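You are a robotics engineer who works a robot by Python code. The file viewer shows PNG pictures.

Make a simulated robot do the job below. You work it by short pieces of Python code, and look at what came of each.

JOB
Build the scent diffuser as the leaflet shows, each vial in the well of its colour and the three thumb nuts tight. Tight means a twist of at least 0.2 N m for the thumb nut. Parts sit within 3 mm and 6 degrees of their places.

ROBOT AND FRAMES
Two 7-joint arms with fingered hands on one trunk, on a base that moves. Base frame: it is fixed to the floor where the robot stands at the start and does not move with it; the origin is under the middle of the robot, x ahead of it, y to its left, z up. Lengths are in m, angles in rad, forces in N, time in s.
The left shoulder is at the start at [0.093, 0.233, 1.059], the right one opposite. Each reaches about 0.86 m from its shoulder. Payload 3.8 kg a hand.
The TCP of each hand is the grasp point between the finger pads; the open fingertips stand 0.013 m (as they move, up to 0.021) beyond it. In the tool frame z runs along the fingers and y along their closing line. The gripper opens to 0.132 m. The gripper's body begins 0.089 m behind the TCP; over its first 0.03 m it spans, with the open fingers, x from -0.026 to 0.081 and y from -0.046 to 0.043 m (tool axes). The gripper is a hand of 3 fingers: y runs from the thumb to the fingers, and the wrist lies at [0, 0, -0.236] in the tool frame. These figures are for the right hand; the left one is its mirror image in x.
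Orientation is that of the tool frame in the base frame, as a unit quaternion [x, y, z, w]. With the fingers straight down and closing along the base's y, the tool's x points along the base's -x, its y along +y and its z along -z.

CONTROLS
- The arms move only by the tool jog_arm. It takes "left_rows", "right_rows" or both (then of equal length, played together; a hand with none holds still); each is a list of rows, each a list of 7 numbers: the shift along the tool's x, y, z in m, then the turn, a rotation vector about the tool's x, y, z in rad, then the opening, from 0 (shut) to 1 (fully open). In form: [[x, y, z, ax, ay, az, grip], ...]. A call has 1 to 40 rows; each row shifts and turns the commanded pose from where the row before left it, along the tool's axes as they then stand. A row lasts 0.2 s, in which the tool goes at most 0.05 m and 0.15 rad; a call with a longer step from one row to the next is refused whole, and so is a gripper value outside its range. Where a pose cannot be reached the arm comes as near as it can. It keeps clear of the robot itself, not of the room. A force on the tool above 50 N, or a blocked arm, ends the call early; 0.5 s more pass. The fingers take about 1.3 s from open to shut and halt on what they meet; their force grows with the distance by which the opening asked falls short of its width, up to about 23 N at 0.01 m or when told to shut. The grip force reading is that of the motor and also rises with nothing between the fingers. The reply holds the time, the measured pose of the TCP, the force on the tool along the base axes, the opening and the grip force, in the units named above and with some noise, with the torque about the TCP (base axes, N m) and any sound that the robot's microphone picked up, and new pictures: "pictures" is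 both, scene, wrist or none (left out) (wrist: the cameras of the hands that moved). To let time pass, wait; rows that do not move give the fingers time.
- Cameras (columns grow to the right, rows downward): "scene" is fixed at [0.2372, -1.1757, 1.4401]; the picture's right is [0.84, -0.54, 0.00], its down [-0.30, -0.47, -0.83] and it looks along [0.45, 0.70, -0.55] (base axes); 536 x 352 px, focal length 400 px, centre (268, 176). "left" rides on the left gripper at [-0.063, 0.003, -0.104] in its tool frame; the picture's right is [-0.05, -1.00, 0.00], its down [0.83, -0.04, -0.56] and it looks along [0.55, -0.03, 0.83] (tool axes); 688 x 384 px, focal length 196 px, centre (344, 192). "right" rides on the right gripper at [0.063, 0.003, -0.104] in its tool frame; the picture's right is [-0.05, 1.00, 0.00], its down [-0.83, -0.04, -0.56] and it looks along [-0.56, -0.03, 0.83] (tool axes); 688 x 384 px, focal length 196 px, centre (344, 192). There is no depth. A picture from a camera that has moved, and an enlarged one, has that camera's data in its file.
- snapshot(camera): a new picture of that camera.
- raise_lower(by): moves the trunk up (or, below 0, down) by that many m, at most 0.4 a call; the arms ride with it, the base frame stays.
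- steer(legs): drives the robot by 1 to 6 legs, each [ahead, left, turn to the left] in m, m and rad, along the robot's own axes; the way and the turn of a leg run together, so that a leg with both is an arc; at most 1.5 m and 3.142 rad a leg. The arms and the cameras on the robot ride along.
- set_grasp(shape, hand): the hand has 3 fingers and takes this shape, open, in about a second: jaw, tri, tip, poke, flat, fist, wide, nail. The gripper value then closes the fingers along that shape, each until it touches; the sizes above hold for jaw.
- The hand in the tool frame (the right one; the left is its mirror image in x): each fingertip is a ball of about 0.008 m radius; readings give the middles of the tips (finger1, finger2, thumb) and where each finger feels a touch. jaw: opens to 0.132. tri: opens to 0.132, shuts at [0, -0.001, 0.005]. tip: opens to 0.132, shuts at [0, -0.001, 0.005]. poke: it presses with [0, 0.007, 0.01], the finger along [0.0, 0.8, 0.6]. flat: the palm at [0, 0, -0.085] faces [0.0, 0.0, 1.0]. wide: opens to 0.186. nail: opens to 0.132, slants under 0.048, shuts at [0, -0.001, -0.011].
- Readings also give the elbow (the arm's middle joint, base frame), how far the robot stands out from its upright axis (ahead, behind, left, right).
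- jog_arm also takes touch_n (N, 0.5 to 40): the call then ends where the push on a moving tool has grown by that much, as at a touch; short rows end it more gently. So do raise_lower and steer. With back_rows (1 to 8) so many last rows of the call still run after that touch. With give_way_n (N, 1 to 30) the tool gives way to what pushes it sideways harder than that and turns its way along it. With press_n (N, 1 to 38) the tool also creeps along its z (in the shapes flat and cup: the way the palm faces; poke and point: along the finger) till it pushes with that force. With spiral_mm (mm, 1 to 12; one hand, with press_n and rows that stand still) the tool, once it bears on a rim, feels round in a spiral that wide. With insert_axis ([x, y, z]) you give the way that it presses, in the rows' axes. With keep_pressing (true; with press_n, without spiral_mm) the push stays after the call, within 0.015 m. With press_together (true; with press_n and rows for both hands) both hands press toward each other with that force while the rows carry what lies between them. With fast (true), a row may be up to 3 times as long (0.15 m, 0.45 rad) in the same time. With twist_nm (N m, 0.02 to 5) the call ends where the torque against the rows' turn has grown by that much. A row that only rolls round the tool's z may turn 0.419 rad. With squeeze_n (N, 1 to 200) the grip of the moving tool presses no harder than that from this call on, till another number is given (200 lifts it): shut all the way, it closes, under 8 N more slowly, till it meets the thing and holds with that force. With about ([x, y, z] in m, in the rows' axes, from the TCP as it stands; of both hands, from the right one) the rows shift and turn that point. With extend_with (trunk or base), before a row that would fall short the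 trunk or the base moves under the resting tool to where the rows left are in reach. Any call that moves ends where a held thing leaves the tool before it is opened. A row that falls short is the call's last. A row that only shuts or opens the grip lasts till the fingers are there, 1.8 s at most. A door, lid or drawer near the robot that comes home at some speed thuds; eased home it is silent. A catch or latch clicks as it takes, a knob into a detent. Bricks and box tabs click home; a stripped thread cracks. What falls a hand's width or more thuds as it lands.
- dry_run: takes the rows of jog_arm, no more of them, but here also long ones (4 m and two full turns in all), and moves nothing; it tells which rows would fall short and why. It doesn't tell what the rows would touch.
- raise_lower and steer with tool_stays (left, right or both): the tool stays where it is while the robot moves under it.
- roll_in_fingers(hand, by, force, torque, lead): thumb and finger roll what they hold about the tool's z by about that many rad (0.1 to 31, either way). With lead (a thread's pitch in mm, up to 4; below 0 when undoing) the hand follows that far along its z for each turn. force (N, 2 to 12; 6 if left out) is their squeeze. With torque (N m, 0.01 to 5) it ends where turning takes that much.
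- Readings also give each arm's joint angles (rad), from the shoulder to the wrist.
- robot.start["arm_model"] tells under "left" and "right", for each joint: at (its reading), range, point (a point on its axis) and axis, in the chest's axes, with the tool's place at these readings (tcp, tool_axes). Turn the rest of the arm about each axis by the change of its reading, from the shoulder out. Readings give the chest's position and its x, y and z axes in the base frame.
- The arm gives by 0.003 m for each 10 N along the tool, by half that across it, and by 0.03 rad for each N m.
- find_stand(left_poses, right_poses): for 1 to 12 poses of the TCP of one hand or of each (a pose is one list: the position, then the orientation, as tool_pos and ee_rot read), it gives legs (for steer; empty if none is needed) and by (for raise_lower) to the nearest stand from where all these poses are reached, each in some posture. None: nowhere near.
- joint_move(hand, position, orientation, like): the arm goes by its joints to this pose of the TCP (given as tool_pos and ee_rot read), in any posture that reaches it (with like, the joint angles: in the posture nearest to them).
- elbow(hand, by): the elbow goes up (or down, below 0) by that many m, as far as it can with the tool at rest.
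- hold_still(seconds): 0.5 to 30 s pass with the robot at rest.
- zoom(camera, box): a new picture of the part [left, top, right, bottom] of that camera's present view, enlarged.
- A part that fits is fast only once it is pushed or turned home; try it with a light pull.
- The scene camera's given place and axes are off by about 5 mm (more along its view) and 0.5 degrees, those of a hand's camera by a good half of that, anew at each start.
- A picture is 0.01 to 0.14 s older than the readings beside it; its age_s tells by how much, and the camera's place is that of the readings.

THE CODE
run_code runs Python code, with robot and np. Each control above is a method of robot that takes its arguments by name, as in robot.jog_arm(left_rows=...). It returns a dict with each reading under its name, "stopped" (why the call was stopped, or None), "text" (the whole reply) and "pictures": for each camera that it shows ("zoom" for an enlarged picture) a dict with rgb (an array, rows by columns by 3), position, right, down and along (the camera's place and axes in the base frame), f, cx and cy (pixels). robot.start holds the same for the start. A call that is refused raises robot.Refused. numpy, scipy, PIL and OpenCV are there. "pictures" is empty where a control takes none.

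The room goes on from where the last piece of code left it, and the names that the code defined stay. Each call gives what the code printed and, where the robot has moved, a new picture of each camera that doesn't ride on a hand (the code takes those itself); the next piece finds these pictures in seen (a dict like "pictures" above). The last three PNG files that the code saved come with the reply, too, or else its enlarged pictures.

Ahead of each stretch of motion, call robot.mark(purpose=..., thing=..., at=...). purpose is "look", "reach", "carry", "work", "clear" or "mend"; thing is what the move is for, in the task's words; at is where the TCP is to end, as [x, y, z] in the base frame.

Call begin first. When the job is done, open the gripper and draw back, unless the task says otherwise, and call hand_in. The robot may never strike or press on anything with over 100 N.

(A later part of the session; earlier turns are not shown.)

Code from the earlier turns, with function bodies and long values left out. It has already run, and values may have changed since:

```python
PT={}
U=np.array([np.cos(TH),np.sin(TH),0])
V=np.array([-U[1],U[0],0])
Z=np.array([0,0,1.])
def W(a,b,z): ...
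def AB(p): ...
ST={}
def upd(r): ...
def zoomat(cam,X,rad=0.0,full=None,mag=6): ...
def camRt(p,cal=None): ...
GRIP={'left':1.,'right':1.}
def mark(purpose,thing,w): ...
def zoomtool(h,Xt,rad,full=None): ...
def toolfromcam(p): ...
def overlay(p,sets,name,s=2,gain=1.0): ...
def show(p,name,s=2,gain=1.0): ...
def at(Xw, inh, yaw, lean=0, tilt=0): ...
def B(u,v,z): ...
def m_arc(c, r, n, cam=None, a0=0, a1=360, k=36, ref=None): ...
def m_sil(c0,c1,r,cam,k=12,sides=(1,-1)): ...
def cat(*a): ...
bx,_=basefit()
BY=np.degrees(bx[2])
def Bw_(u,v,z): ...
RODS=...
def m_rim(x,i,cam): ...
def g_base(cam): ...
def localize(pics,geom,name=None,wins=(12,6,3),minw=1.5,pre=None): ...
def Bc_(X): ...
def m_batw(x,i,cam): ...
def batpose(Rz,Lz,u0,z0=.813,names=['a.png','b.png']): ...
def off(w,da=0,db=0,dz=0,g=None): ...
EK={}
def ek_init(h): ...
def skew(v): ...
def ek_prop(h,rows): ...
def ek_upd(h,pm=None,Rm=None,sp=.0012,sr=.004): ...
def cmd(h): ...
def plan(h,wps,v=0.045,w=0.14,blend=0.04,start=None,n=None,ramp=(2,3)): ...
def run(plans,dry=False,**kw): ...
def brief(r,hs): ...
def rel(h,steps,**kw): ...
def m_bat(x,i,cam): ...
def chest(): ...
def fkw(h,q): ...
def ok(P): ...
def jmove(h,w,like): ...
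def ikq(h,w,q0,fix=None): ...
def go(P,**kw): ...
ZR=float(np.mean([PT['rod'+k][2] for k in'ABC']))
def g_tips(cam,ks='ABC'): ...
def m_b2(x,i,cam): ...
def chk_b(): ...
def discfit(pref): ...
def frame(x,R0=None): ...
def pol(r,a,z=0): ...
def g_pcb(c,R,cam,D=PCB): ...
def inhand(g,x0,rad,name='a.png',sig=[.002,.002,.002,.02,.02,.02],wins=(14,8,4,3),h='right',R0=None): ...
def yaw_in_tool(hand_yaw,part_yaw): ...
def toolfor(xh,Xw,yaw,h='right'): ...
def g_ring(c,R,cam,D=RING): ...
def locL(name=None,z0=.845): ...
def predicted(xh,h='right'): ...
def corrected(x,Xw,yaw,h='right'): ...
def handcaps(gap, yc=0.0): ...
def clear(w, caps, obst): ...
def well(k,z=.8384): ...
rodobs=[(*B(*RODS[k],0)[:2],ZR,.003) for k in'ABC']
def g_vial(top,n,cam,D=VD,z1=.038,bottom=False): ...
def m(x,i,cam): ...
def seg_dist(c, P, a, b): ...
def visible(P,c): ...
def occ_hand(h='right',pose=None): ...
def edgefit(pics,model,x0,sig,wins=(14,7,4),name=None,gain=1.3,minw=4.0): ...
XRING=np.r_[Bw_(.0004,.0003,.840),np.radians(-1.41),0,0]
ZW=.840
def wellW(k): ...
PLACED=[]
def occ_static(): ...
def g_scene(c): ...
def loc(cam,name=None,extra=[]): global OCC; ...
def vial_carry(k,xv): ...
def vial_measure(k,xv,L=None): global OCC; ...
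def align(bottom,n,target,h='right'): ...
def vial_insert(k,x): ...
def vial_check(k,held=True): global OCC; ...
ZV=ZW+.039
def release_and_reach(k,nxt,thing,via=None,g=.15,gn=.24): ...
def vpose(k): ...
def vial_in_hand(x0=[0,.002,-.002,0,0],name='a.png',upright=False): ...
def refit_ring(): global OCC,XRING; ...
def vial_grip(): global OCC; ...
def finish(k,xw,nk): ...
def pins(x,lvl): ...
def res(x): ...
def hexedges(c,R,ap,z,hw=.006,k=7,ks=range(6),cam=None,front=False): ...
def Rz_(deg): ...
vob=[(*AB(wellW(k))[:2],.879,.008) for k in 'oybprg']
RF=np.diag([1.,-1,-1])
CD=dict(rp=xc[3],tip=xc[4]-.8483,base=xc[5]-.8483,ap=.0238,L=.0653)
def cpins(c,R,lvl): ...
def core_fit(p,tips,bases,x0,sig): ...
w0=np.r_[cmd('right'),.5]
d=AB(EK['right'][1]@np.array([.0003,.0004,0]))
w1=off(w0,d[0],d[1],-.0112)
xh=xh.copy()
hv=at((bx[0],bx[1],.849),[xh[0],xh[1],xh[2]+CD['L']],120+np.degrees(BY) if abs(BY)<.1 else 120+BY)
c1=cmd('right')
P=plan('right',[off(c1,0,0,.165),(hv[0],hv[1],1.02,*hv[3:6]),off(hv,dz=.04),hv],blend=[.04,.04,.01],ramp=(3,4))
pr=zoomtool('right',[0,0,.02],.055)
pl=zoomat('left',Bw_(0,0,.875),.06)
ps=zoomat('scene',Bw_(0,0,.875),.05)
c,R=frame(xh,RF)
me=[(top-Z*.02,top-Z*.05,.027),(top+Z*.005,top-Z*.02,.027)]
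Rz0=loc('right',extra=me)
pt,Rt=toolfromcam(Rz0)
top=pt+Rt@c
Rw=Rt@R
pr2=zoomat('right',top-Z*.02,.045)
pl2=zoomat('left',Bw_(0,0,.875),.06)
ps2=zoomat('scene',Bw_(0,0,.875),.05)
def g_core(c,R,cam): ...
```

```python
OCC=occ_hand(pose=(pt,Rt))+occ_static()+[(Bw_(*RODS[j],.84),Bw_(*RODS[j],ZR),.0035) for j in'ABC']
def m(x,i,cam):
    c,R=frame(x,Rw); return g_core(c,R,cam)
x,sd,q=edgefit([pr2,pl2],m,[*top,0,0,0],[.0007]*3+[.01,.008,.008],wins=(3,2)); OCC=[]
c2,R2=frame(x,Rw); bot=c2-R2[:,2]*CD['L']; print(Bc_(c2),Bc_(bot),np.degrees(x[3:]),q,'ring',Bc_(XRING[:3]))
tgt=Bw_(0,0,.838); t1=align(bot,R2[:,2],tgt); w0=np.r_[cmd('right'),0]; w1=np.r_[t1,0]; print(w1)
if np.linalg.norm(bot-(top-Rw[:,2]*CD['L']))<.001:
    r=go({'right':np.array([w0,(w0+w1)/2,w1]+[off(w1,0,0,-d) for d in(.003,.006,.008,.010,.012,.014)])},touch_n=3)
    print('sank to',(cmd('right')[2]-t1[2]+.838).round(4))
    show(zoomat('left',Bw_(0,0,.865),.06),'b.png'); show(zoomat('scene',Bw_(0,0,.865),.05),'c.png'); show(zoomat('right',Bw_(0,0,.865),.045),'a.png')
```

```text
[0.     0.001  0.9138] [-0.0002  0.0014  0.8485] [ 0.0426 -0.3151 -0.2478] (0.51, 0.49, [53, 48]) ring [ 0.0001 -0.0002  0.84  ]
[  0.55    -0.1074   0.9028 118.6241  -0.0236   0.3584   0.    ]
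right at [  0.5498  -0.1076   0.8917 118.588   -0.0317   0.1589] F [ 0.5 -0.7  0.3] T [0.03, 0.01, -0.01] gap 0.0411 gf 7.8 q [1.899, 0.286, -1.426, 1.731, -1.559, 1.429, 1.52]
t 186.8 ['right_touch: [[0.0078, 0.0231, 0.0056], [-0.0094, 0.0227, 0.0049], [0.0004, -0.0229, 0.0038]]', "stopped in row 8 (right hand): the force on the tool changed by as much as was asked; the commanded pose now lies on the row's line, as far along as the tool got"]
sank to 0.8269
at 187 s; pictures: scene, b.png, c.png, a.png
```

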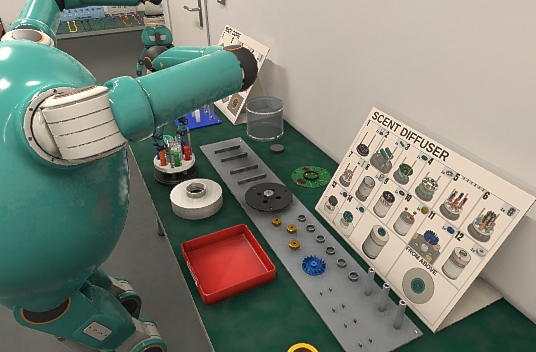

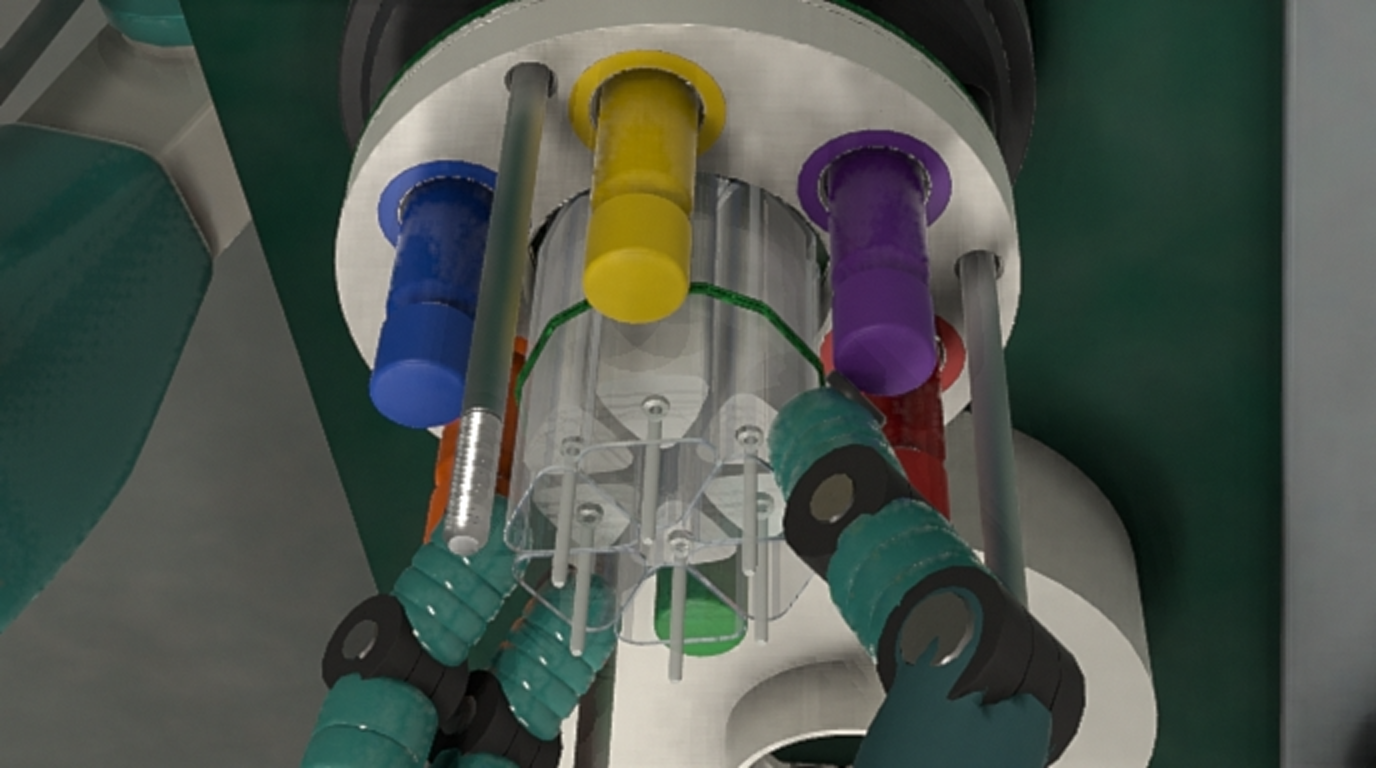

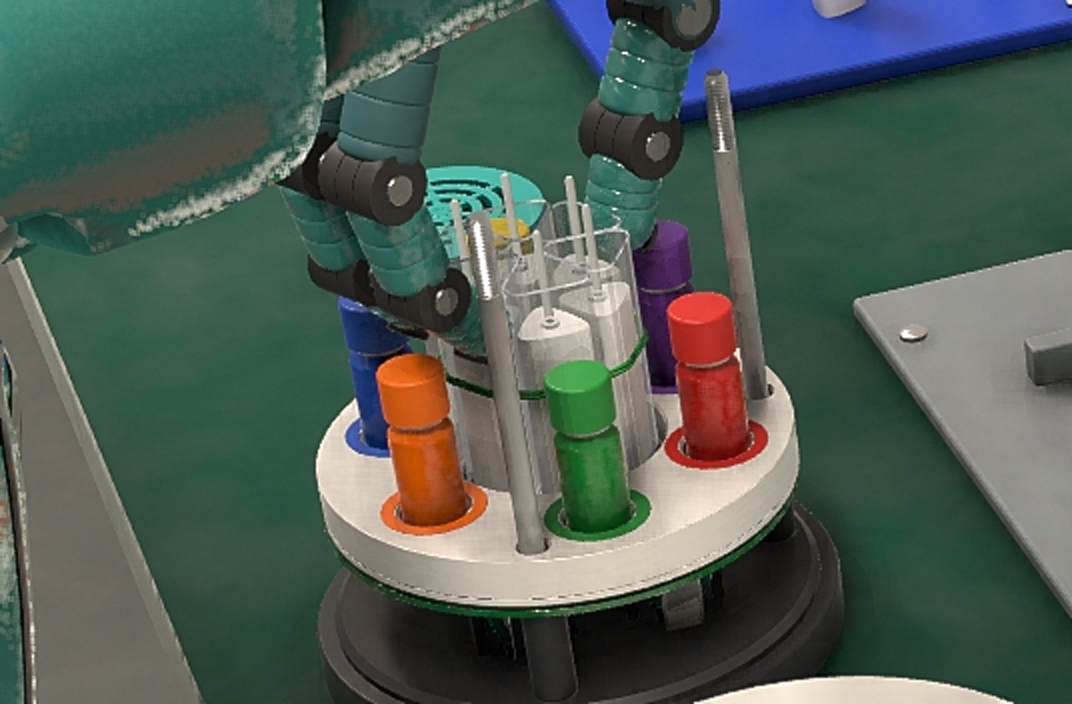

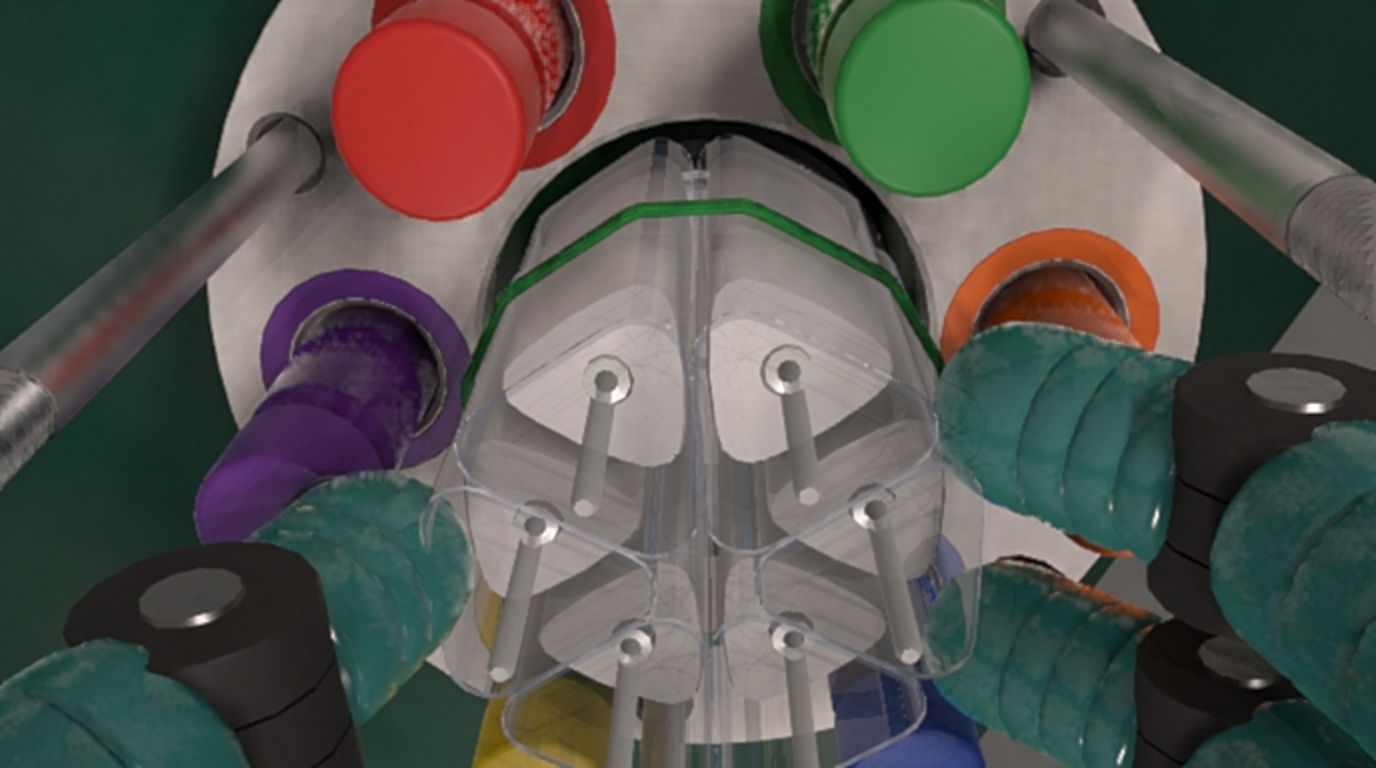

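```python
c0=cmd('right'); w0=np.r_[c0,0]; g=.39; mark('clear','core',(c0[0],c0[1],.975))
r=go({'right':np.array([w0,off(w0,0,0,0,g)]+[off(w0,0,0,d,gg) for d,gg in((.006,g),(.02,.41),(.045,.45),(.07,.5),(.085,.55))])})
me=[(Bw_(0,0,.84),Bw_(0,0,.88),.027)]
loc('left',extra=me); Rz0=loc('right',extra=me)
top=Bw_(0,0,.892); Rw=Rz_(28.5); OCC=occ_hand()+[(Bw_(*RODS[j],.84),Bw_(*RODS[j],ZR),.0035) for j in'ABC']
pr2=zoomat('right',top,.035); pl2=zoomat('left',top,.045)
def m(x,i,cam):
    c,R=frame(x,Rw); return hexedges(c,R,CD['ap'],0)
x,sd,q=edgefit([pr2,pl2],m,[*top,0,0,0],[.001]*3+[.02,.01,.01],wins=(5,3,2)); OCC=[]
c2,R2=frame(x,Rw); print(Bc_(c2),np.degrees(x[3:]),q)
for p,n in((pr2,'a.png'),(pl2,'b.png')): overlay(p,[cpins(c2,R2,0),cpins(c2,R2,1),m(x,0,0)[0]],n)
print({k:AB(PT[k]) for k in PT if k[:2]=='sp'})
```

```text
right at [  0.5517  -0.1057   0.9787 118.588   -0.0317   0.1589] F [-0.5  0.7  0. ] T [0.01, -0.03, -0.02] gap 0.0721 gf 0.1 q [2.018, 0.335, -1.293, 1.728, -1.41, 1.541, 1.503]
t 189.1 []
view left [ 1.13  0.16 -0.03 -0.59  0.51 -0.31] sd [0.42 0.46 0.38 1.19 1.08 1.06] (0.71, 0.27, [235])
view right [-0.98 -0.53  0.17  0.66  0.33  2.15] sd [0.26 0.27 0.24 1.1  1.14 1.13] (0.72, 0.47, [275])
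[0.0002 0.0002 0.8933] [-0.2229 -0.0648 -0.2002] (0.57, 0.23, [42, 42])
{'sp2': array([ 0.7746, -0.7781,  0.8558]), 'sp3': array([ 0.7744, -0.8221,  0.8559]), 'sp1': array([ 0.775 , -0.7342,  0.8557])}
at 189 s; pictures: scene, a.png, b.png
```

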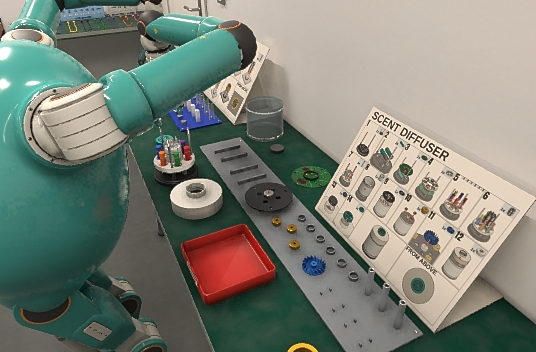

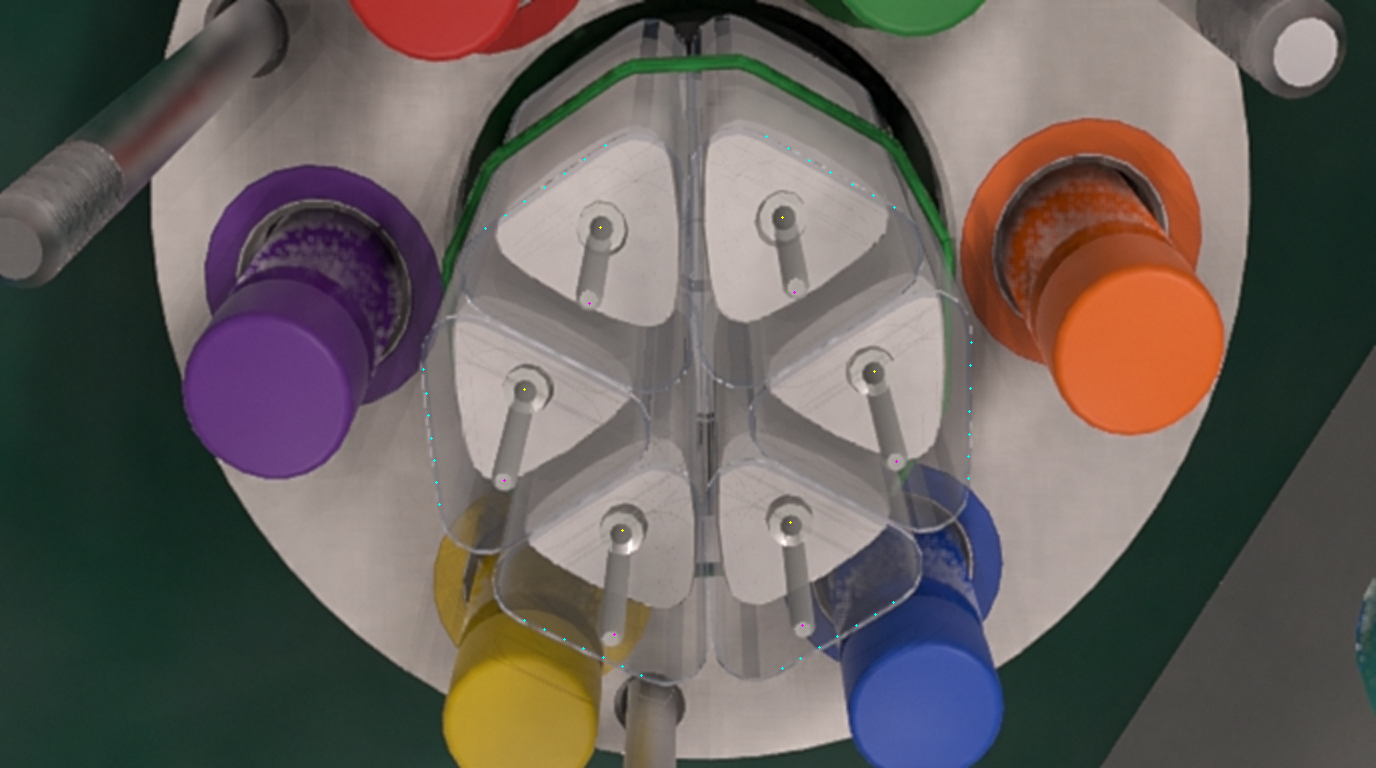

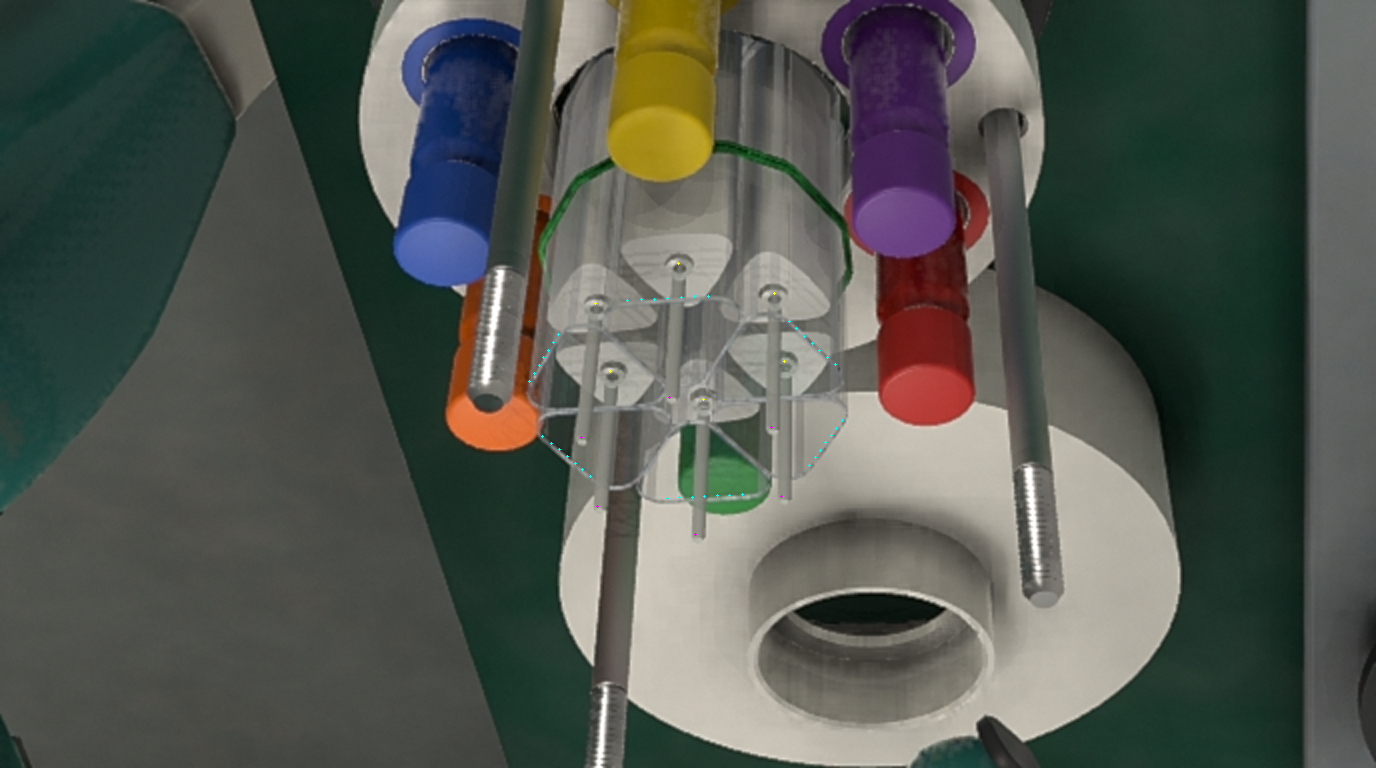

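```python
XCORE=c2
SP=[AB(PT['sp%d'%i]) for i in(1,2,3)]
def spose(i): return np.array([SP[i][0],SP[i][1],SP[i][2]-.002,90,0,0])
mark('reach','spacer',spose(0))
r=upd(robot.set_grasp(shape='tri',hand='right')); GRIP['right']=1.; print(ST['right_fingertips'],r['text'][:300])
def to_spacer(i,gn=.25,dz=.015):
    c1=cmd('right'); nxt=spose(i)
    return plan('right',[(.72,max(c1[1]-.2,-.36),.99,(c1[3]+nxt[3])/2,0,0,gn+.05 if GRIP['right']>gn+.05 else gn),(.76,nxt[1]+.10,.96,90,0,0,gn),off(nxt,dz=.07,g=gn),off(nxt,dz=dz,g=gn)],blend=[.10,.05,.035],ramp=(2,4))
P=to_spacer(0); print(P.round(3)); run({'right':P},dry=True)
```

```text
[[0.0119, 0.0724, 0.0041], [-0.0124, 0.0729, 0.0051], [0.0, -0.074, 0.0048]] clock: 190.0
left_tool_pos: [0.609, 0.056, 1.0193]
left_ee_rot: [-0.602, 0.799, 0.0, -0.001]
left_force: [-0.1, 0.7, -0.1]
left_wrist_torque: [-0.04, -0.01, 0.06]
left_finger_gap: 0.1322
left_finger_force: 0.0
left_shape: jaw
left_fingertips: [[-0.0123, 0.0737, 0.0049], [0.0123, 0.0742, 0.0044], [-0
[[  0.551  -0.107   0.978 118.588  -0.069   0.17    1.   ]
 [  0.56   -0.118   0.978 117.796  -0.065   0.16    0.961]
 [  0.579  -0.14    0.98  116.212  -0.058   0.141   0.884]
 [  0.607  -0.173   0.982 113.836  -0.046   0.113   0.767]
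 [  0.635  -0.206   0.984 111.46   -0.035   0.085   0.651]
 [  0.663  -0.24    0.986 109.086  -0.023   0.057   0.535]
 [  0.688  -0.276   0.987 106.738  -0.014   0.033   0.436]
 [  0.708  -0.314   0.987 104.465  -0.006   0.015   0.36 ]
 [  0.722  -0.356   0.985 102.311  -0.002   0.004   0.31 ]
 [  0.731  -0.398   0.982 100.313  -0.      0.      0.287]
 [  0.736  -0.441   0.978  98.427   0.      0.      0.279]
 [  0.742  -0.484   0.974  96.545   0.      0.      0.273]
 [  0.747  -0.527   0.97   94.664   0.      0.      0.266]
 [  0.752  -0.57    0.966  92.782   0.      0.      0.26 ]
 [  0.758  -0.613   0.961  91.081   0.      0.      0.254]
 [  0.763  -0.656   0.951  90.157   0.      0.      0.251]
 [  0.769  -0.696   0.937  90.      0.      0.      0.25 ]
 [  0.774  -0.725   0.919  90.      0.      0.      0.25 ]
 [  0.775  -0.734   0.895  90.      0.      0.      0.25 ]
 [  0.775  -0.734   0.877  90.      0.      0.      0.25 ]
 [  0.775  -0.734   0.869  90.      0.      0.      0.25 ]]
{'right_rows': 20} ['every row is in reach']
at 190 s; pictures: scene
```

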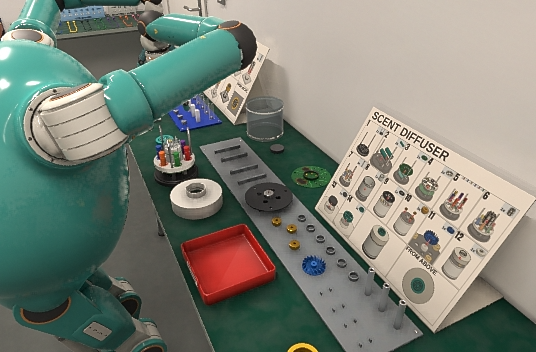

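```python
r=go({'right':P}); print(ST['right_fingertips'])
SD=dict(r=.0055,ri=.00345,L=.070)
def g_sp(top,n,cam,z1=.06,bottom=False,r=None):
    r=r or SD['r']
    G=[m_arc(top,r,n,cam,k=28),m_sil(top-n*.003,top-n*z1,r,cam,k=16)]
    if bottom: G.append(m_arc(top-n*SD['L'],r,n,cam,-80,80,k=14))
    return cat(*G)
pt,Rt=EK['right'][:2]; x0=(W(*SP[0])-pt)@Rt; pr=zoomtool('right',x0+[0,0,.025],.03); cam=camRt(pr)[1]
overlay(pr,[g_sp(x0,np.array([0,0,-1.]),cam,bottom=True)[0]],'a.png'); print(x0)
ps=zoomat('scene',W(*SP[0])-Z*.02,.05); overlay(ps,[g_sp(W(*SP[i]),Z,camRt(ps)[1],bottom=True)[0] for i in range(3)],'b.png')
```

```text
right at [ 0.7745 -0.7361  0.8716 90.3238 -0.085  -0.0769] F [ 0.1  0.3 -0.2] T [-0.01, 0.01, 0.03] gap 0.0336 gf 0.3 q [1.278, 1.709, -1.339, 1.543, -1.347, 1.208, 0.291]
t 194.5 []
[[0.0125, 0.0249, 0.0051], [-0.0126, 0.025, 0.0058], [0.0006, -0.0256, 0.0044]]
[-0.0007 -0.0001  0.0149]
at 194 s; pictures: scene, a.png, b.png
```

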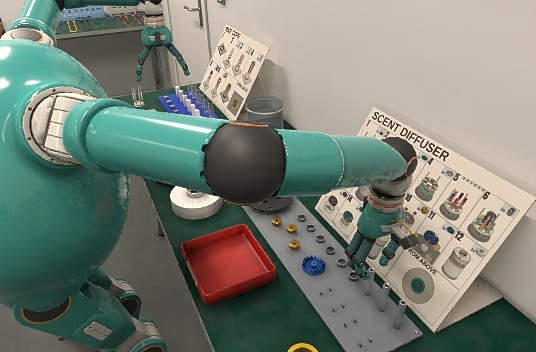

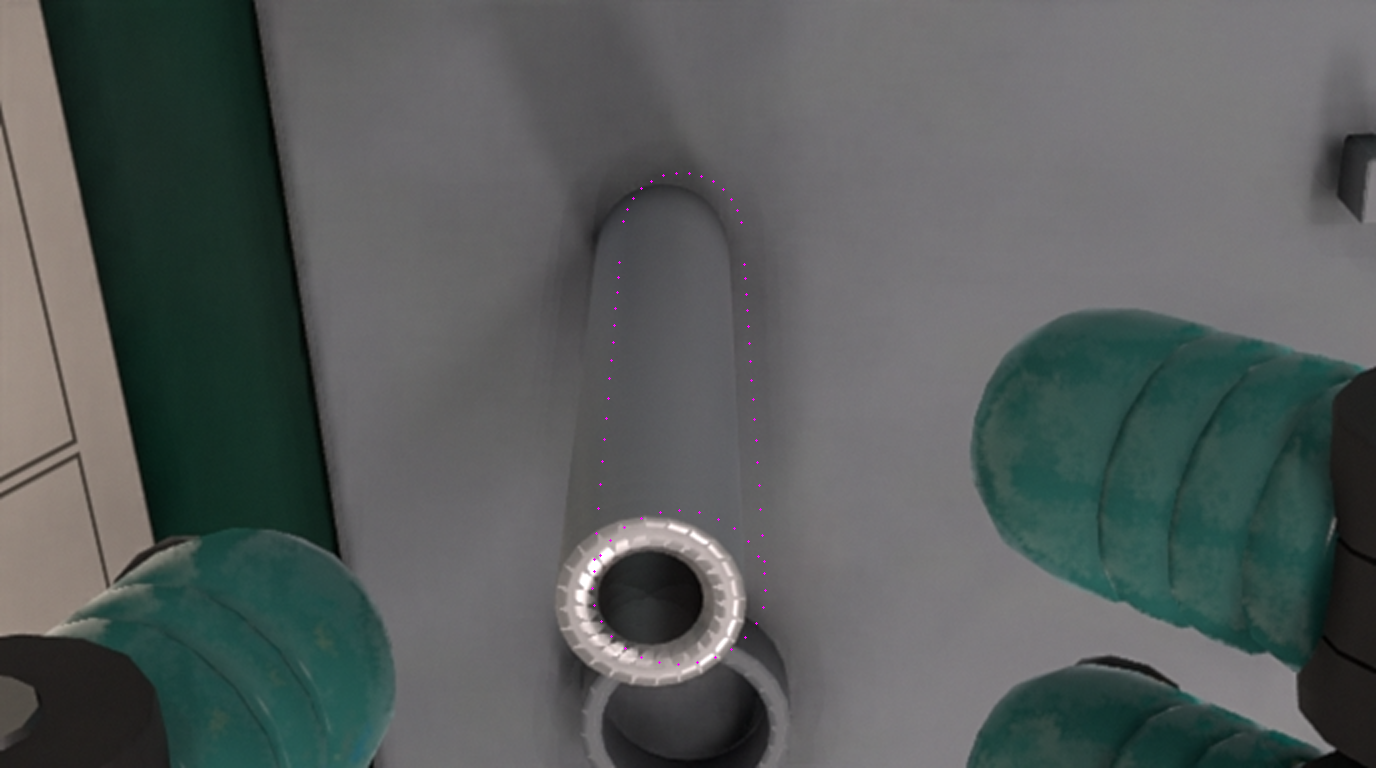

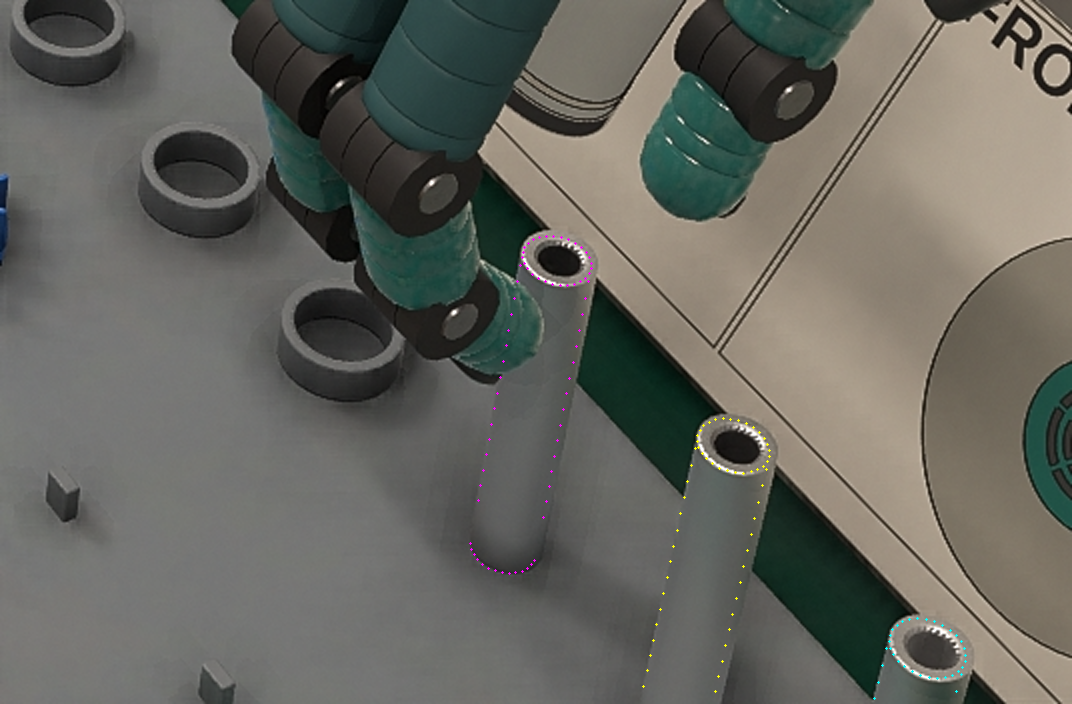

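```python
SD['r']=.006
def g_sptop(top,n,cam): return cat(m_arc(top,SD['r'],n,cam,k=30),m_arc(top-n*.0013,SD['ri'],n,cam,120,240,k=10))
def sp_intool(x0,name='a.png',held=False,wins=(14,8,4,3)):
    global OCC
    pr=zoomtool('right',np.array(x0[:3])+[0,0,.025],.03)
    def m(x,i,cam):
        n=np.array([x[3],x[4],-1.]);n/=np.linalg.norm(n); return cat(g_sp(x[:3],n,cam,bottom=True),m_arc(x[:3],SD['r'],n,cam,5,365,k=28))
    OCC=occ_hand(pose=(np.zeros(3),np.eye(3))) if held else []
    x,sd,q=edgefit([pr],m,[*x0[:3],0,0],[.002,.002,.001,.03 if held else .005,.03 if held else .005],wins=wins,name=[name],minw=1.5); OCC=[]
    print('spacer in tool',x[:3],np.degrees(x[3:]).round(2),q); return x
xs=sp_intool([x0[0]-.001,x0[1]-.0018,x0[2]])
```

```text
spacer in tool [-0.0017 -0.0021  0.0149] [ 0.27 -0.13] (0.73, 0.52, [102])
at 194 s; pictures: a.png
```

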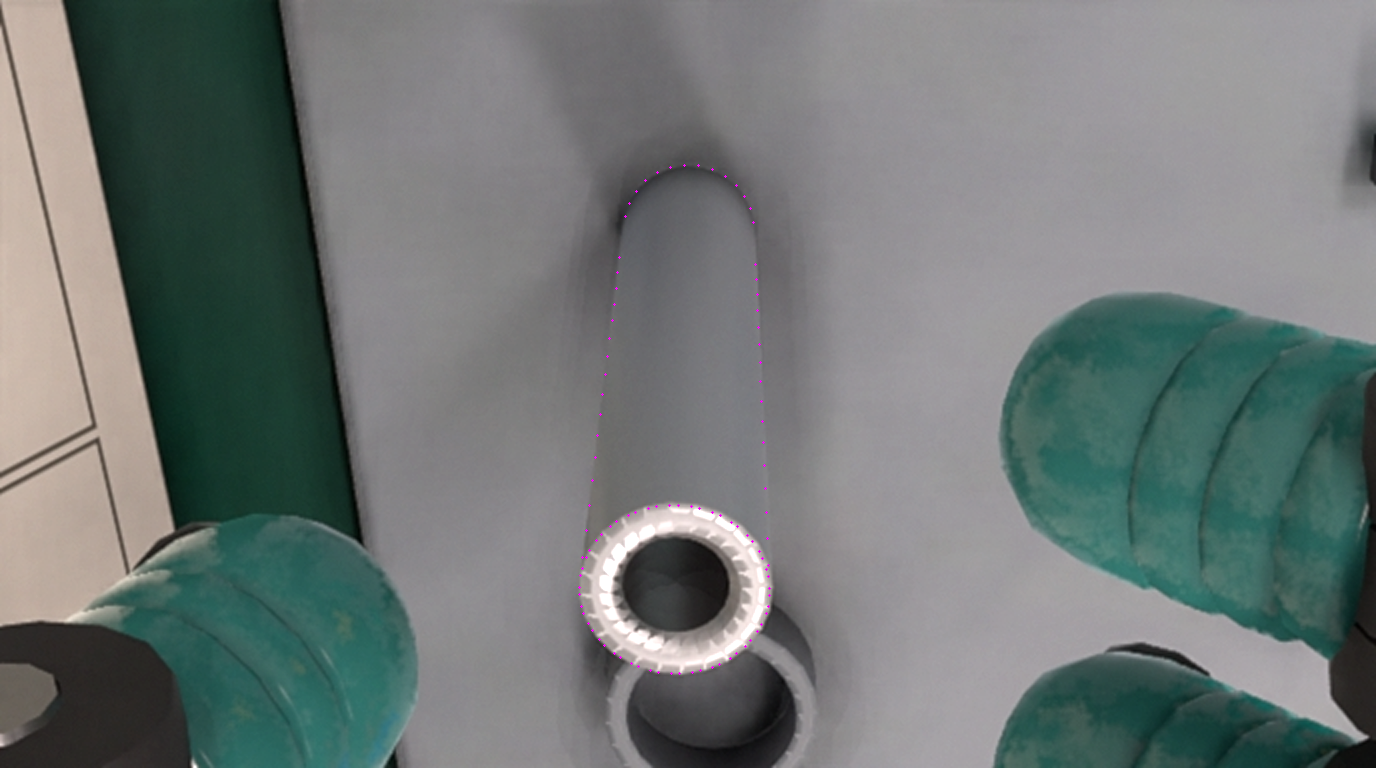

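```python
cob=[(bx[0],bx[1],.8933,.0265),(bx[0],bx[1],.9055,.0175)]+vob
for j in 'ABC':
    a,b,_=B(*RODS[j],0); others=[o for o in rodobs if np.hypot(o[0]-a,o[1]-b)>.01]
    print(j,[(yw,round(clear([a,b,.908,yw,0,0],handcaps(.02),cob+others)*1000)) for yw in range(70,200,15)])
def sp_grip(xs,tgt=(0,.003,-.002),sq=4):
    w0=np.r_[cmd('right'),GRIP['right']]; d=AB(EK['right'][1]@(xs[:3]-tgt)); w1=off(w0,*d)
    r=go({'right':np.array([w0,off(w0,d[0]*.8,d[1]*.8,d[2]*.5,.23),off(w1,g=.2),off(w1,g=0)])},squeeze_n=sq); print(ST['right_fingertips']); return r
r=sp_grip(xs); xs=sp_intool([0,.003,-.002],held=True,wins=(10,6,3))
```

```text
A [(70, 10), (85, 14), (100, 14), (115, 9), (130, 5), (145, 3), (160, 1), (175, 0), (190, 1)]
B [(70, 12), (85, 16), (100, 12), (115, 8), (130, 5), (145, 3), (160, 3), (175, 4), (190, 6)]
C [(70, 0), (85, 2), (100, 1), (115, 0), (130, 1), (145, 3), (160, 6), (175, 10), (190, 15)]
right at [ 0.7802 -0.733   0.8546 90.      0.0852  0.0767] F [ 0.1 -0.3 -0.4] T [0.01, -0.02, 0.02] gap 0.0 gf 4.1 q [1.251, 1.662, -1.353, 1.508, -1.365, 1.173, 0.297]
t 196.7 ['right_touch: [[0.0064, 0.0053, 0.0052], [-0.0044, 0.005, 0.0055], [-0.0005, -0.0024, 0.0053]]']
[[0.0121, 0.0085, 0.0063], [-0.0117, 0.0068, 0.006], [-0.0002, -0.0099, 0.0053]]
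spacer in tool [ 0.001   0.0033 -0.0012] [ 0.66 -0.08] (0.6, 0.59, [83])
at 197 s; pictures: scene, a.png
```

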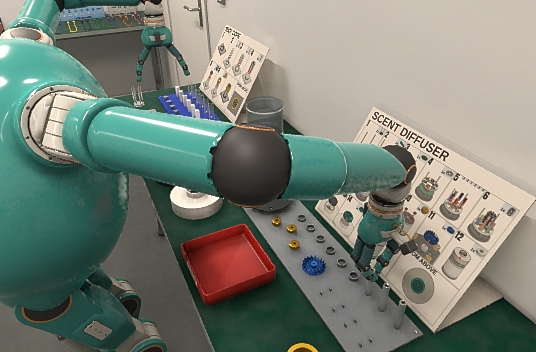

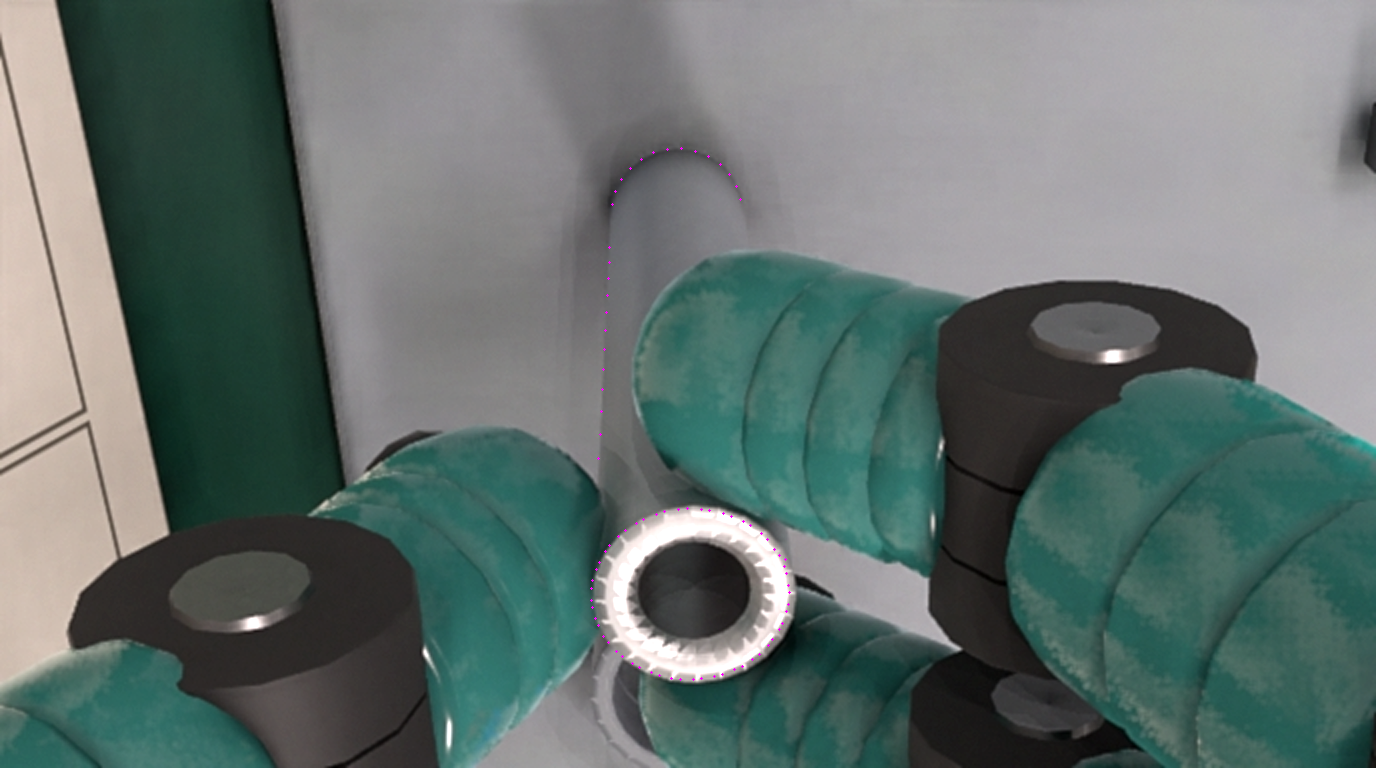

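```python
SPON=[]
def occ_static():
    return [(wellW(k),wellW(k)+Z*(ZV-ZW-.004),.0085) for k in PLACED]+[(Bw_(0,0,.84),Bw_(0,0,.875),.027)]+[(Bw_(*RODS[j],.84),Bw_(*RODS[j],.906),.0075) for j in SPON]
SY=dict(A=92,B=88,C=180)
def sp_carry(j,xs):
    yw=SY[j]; a,b,_=B(*RODS[j],0); hv=at((a,b,ZR+.009),[xs[0],xs[1],xs[2]+SD['L']],yw)
    mark('carry','spacer',(hv[0],hv[1],.909)); c1=cmd('right')
    P=plan('right',[off(c1,0,0,.11),(.745,-.56,1.01,90,0,0),(.71,-.34,1.025,(90+yw)/2,0,0),(hv[0]+.006,hv[1]-.012,1.03,yw,0,0),hv],blend=[.05,.08,.10,.018],ramp=(3,4))
    return go({'right':P})
def sp_measure(j,xs):
    global OCC
    pt,Rt=EK['right'][:2]; top=pt+Rt@xs[:3]; me=[(top,top-Z*.066,.0075)]
    loc('left',extra=me); Rz0=loc('right',extra=me); pt,Rt=toolfromcam(Rz0); top=pt+Rt@xs[:3]; n0=Rt@np.array([xs[3],xs[4],-1.])
    OCC=occ_hand(pose=(pt,Rt))
    pics=[zoomat('right',top-Z*.04,.03),zoomat('left',top-Z*.05,.05),zoomat('scene',top-Z*.05,.045)]
    def m(x,i,cam):
        n=Z+x[3]*U+x[4]*V;n/=np.linalg.norm(n); return g_sp(x[:3]+n*SD['L'],n,cam,z1=.066,bottom=True)
    x,sd,q=edgefit(pics[:2],m,[*(top-n0*SD['L']),n0@U,n0@V],[.0015,.0015,.001,.03,.03],wins=(10,6,3),minw=1.5)
    for i,n in enumerate('abc'):
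        cam=camRt(pics[i])[1]; Pm=m(x,i,cam)[0]; overlay(pics[i],[Pm[visible(Pm,cam)],g_tips(cam)[0]],n+'.png',gain=1.3)
    OCC=[]
    print('bottom - rod tip',AB(x[:3]-Bw_(*RODS[j],ZR)),'tilt',np.degrees(x[3:5]).round(2),'sd',(sd*1000).round(2),q,'in hand',(x[:3]-pt)@Rt); return x
r=sp_carry('A',xs); xw=sp_measure('A',xs)
```

```text
right at [ 0.5356 -0.0559  1.0091 92.1898  0.0054  0.162 ] F [0.8 0.7 0.1] T [-0.04, 0.01, -0.02] gap 0.0 gf 4.0 q [2.124, 0.202, -1.286, 1.518, -1.335, 1.55, 1.915]
t 201.8 ['right_touch: [[0.0063, 0.0053, 0.0046], [-0.0063, 0.0055, 0.0046], [0.0005, -0.0023, 0.005]]']
view left [ 1.07  0.29  0.05 -0.47  0.42 -0.28] sd [0.42 0.47 0.39 1.23 1.09 1.06] (0.71, 0.44, [237])
view right [-0.95 -0.39  1.05  0.98  0.96 -0.75] sd [0.33 0.34 0.35 1.23 1.25 1.13] (0.88, 0.29, [273])
bottom - rod tip [0.001  0.0008 0.0098] tilt [-1.38 -0.22] sd [0.1  0.11 0.15 1.92 2.47] (0.65, 0.56, [52, 37]) in hand [0.0004 0.0022 0.0685]
at 202 s; pictures: scene, a.png, b.png, c.png
```

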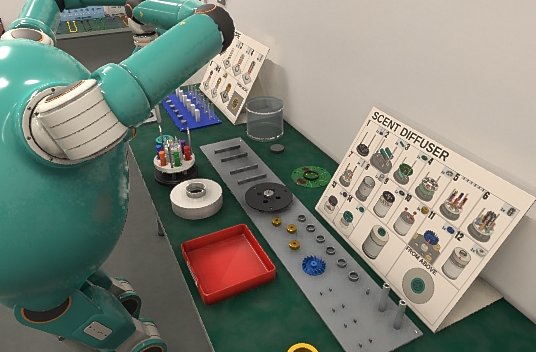

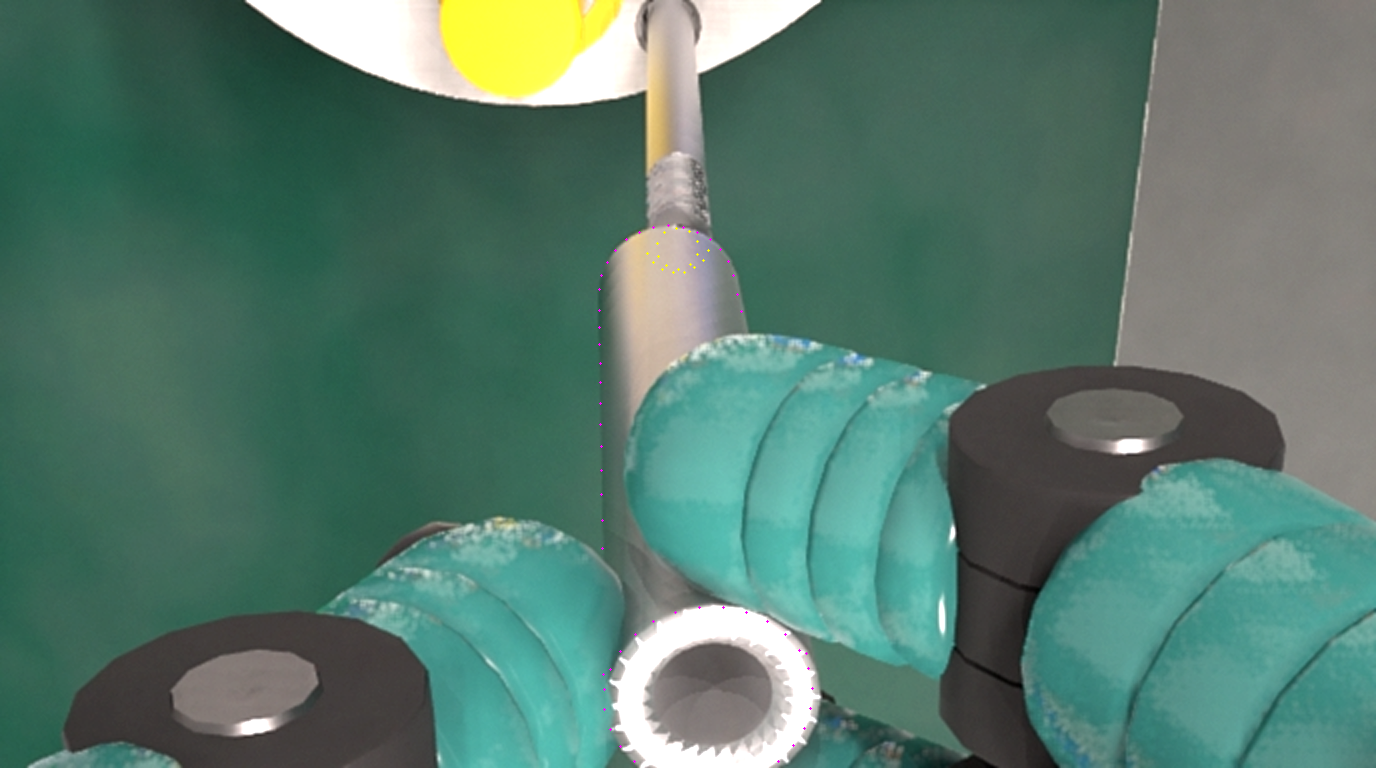

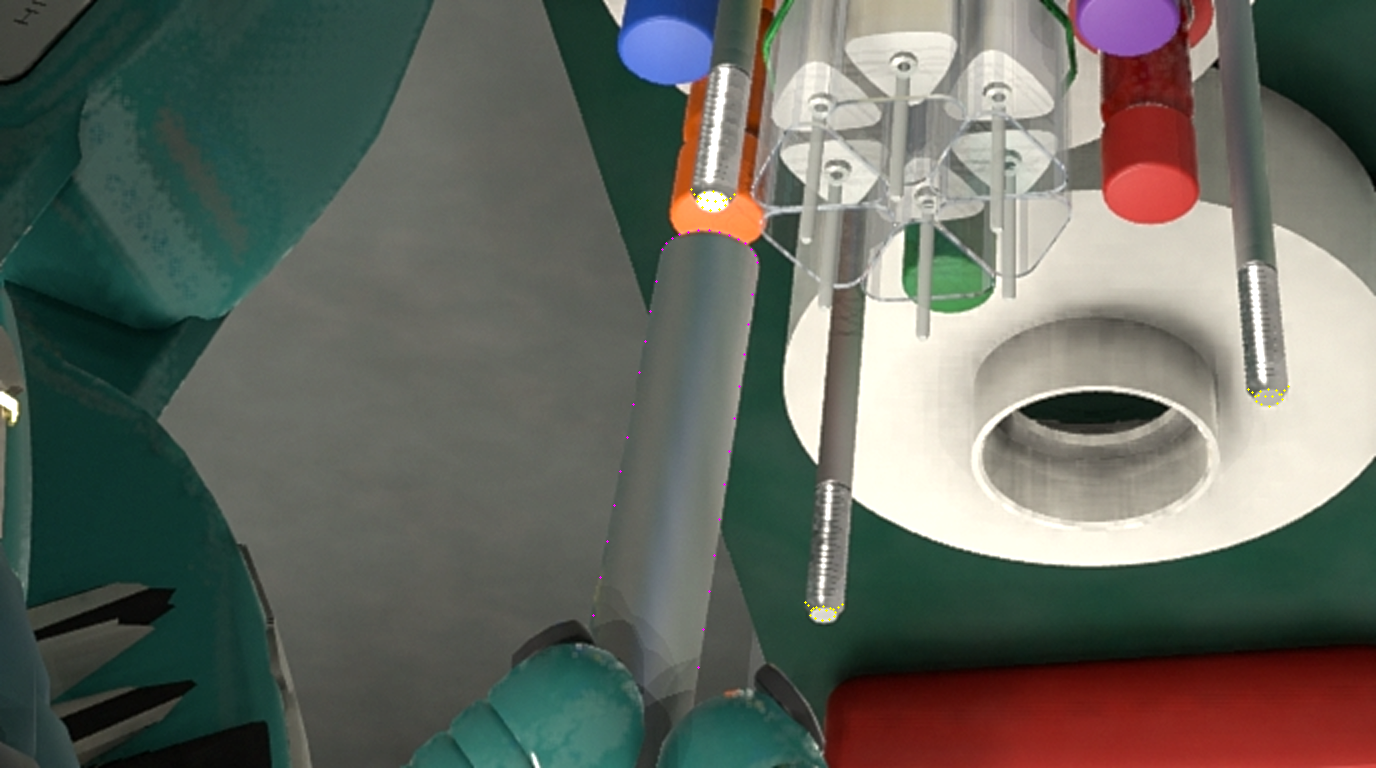

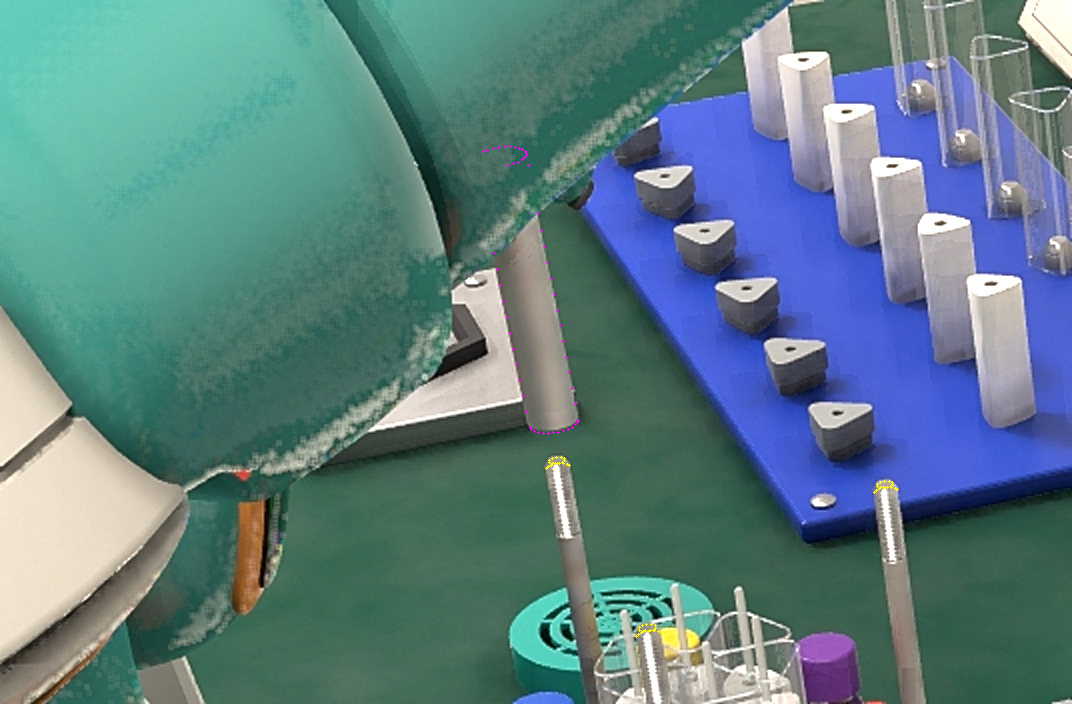

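```python
def sp_insert(j,x):
    t1=align(x[:3],Z+x[3]*U+x[4]*V,Bw_(*RODS[j],ZR+.003)); w0=np.r_[cmd('right'),0]; w1=np.r_[t1,0]
    r=go({'right':np.array([w0,(w0+w1)/2,w1]+[off(w1,0,0,-d) for d in(.003,.006,.010,.02,.035,.05,.065,.08,.088,.091,.093,.095,.097)])},touch_n=2.5)
    zb=cmd('right')[2]-t1[2]+ZR+.003; print('foot at',round(zb,4)); return r,zb
r,zb=sp_insert('A',xw)
show(zoomat('left',Bw_(*RODS['A'],.88),.05),'b.png'); show(zoomat('right',Bw_(*RODS['A'],.89),.035),'a.png')
```

```text
right at [ 0.5371 -0.0575  0.908  92.0265 -1.2122  0.1231] F [-0.4 -0.3 -0.1] T [0.0, 0.01, 0.0] gap 0.0 gf 4.4 q [1.974, 0.152, -1.428, 1.538, -1.471, 1.407, 1.927]
t 207.3 ['right_touch: [[0.0057, 0.0054, 0.0051], [-0.0056, 0.004, 0.0049], [0.0001, -0.002, 0.0051]]', "stopped in row 15 (right hand): the force on the tool changed by as much as was asked; the commanded pose now lies on the row's line, as far along as the tool got"]
foot at 0.8398
at 207 s; pictures: scene, b.png, a.png
```

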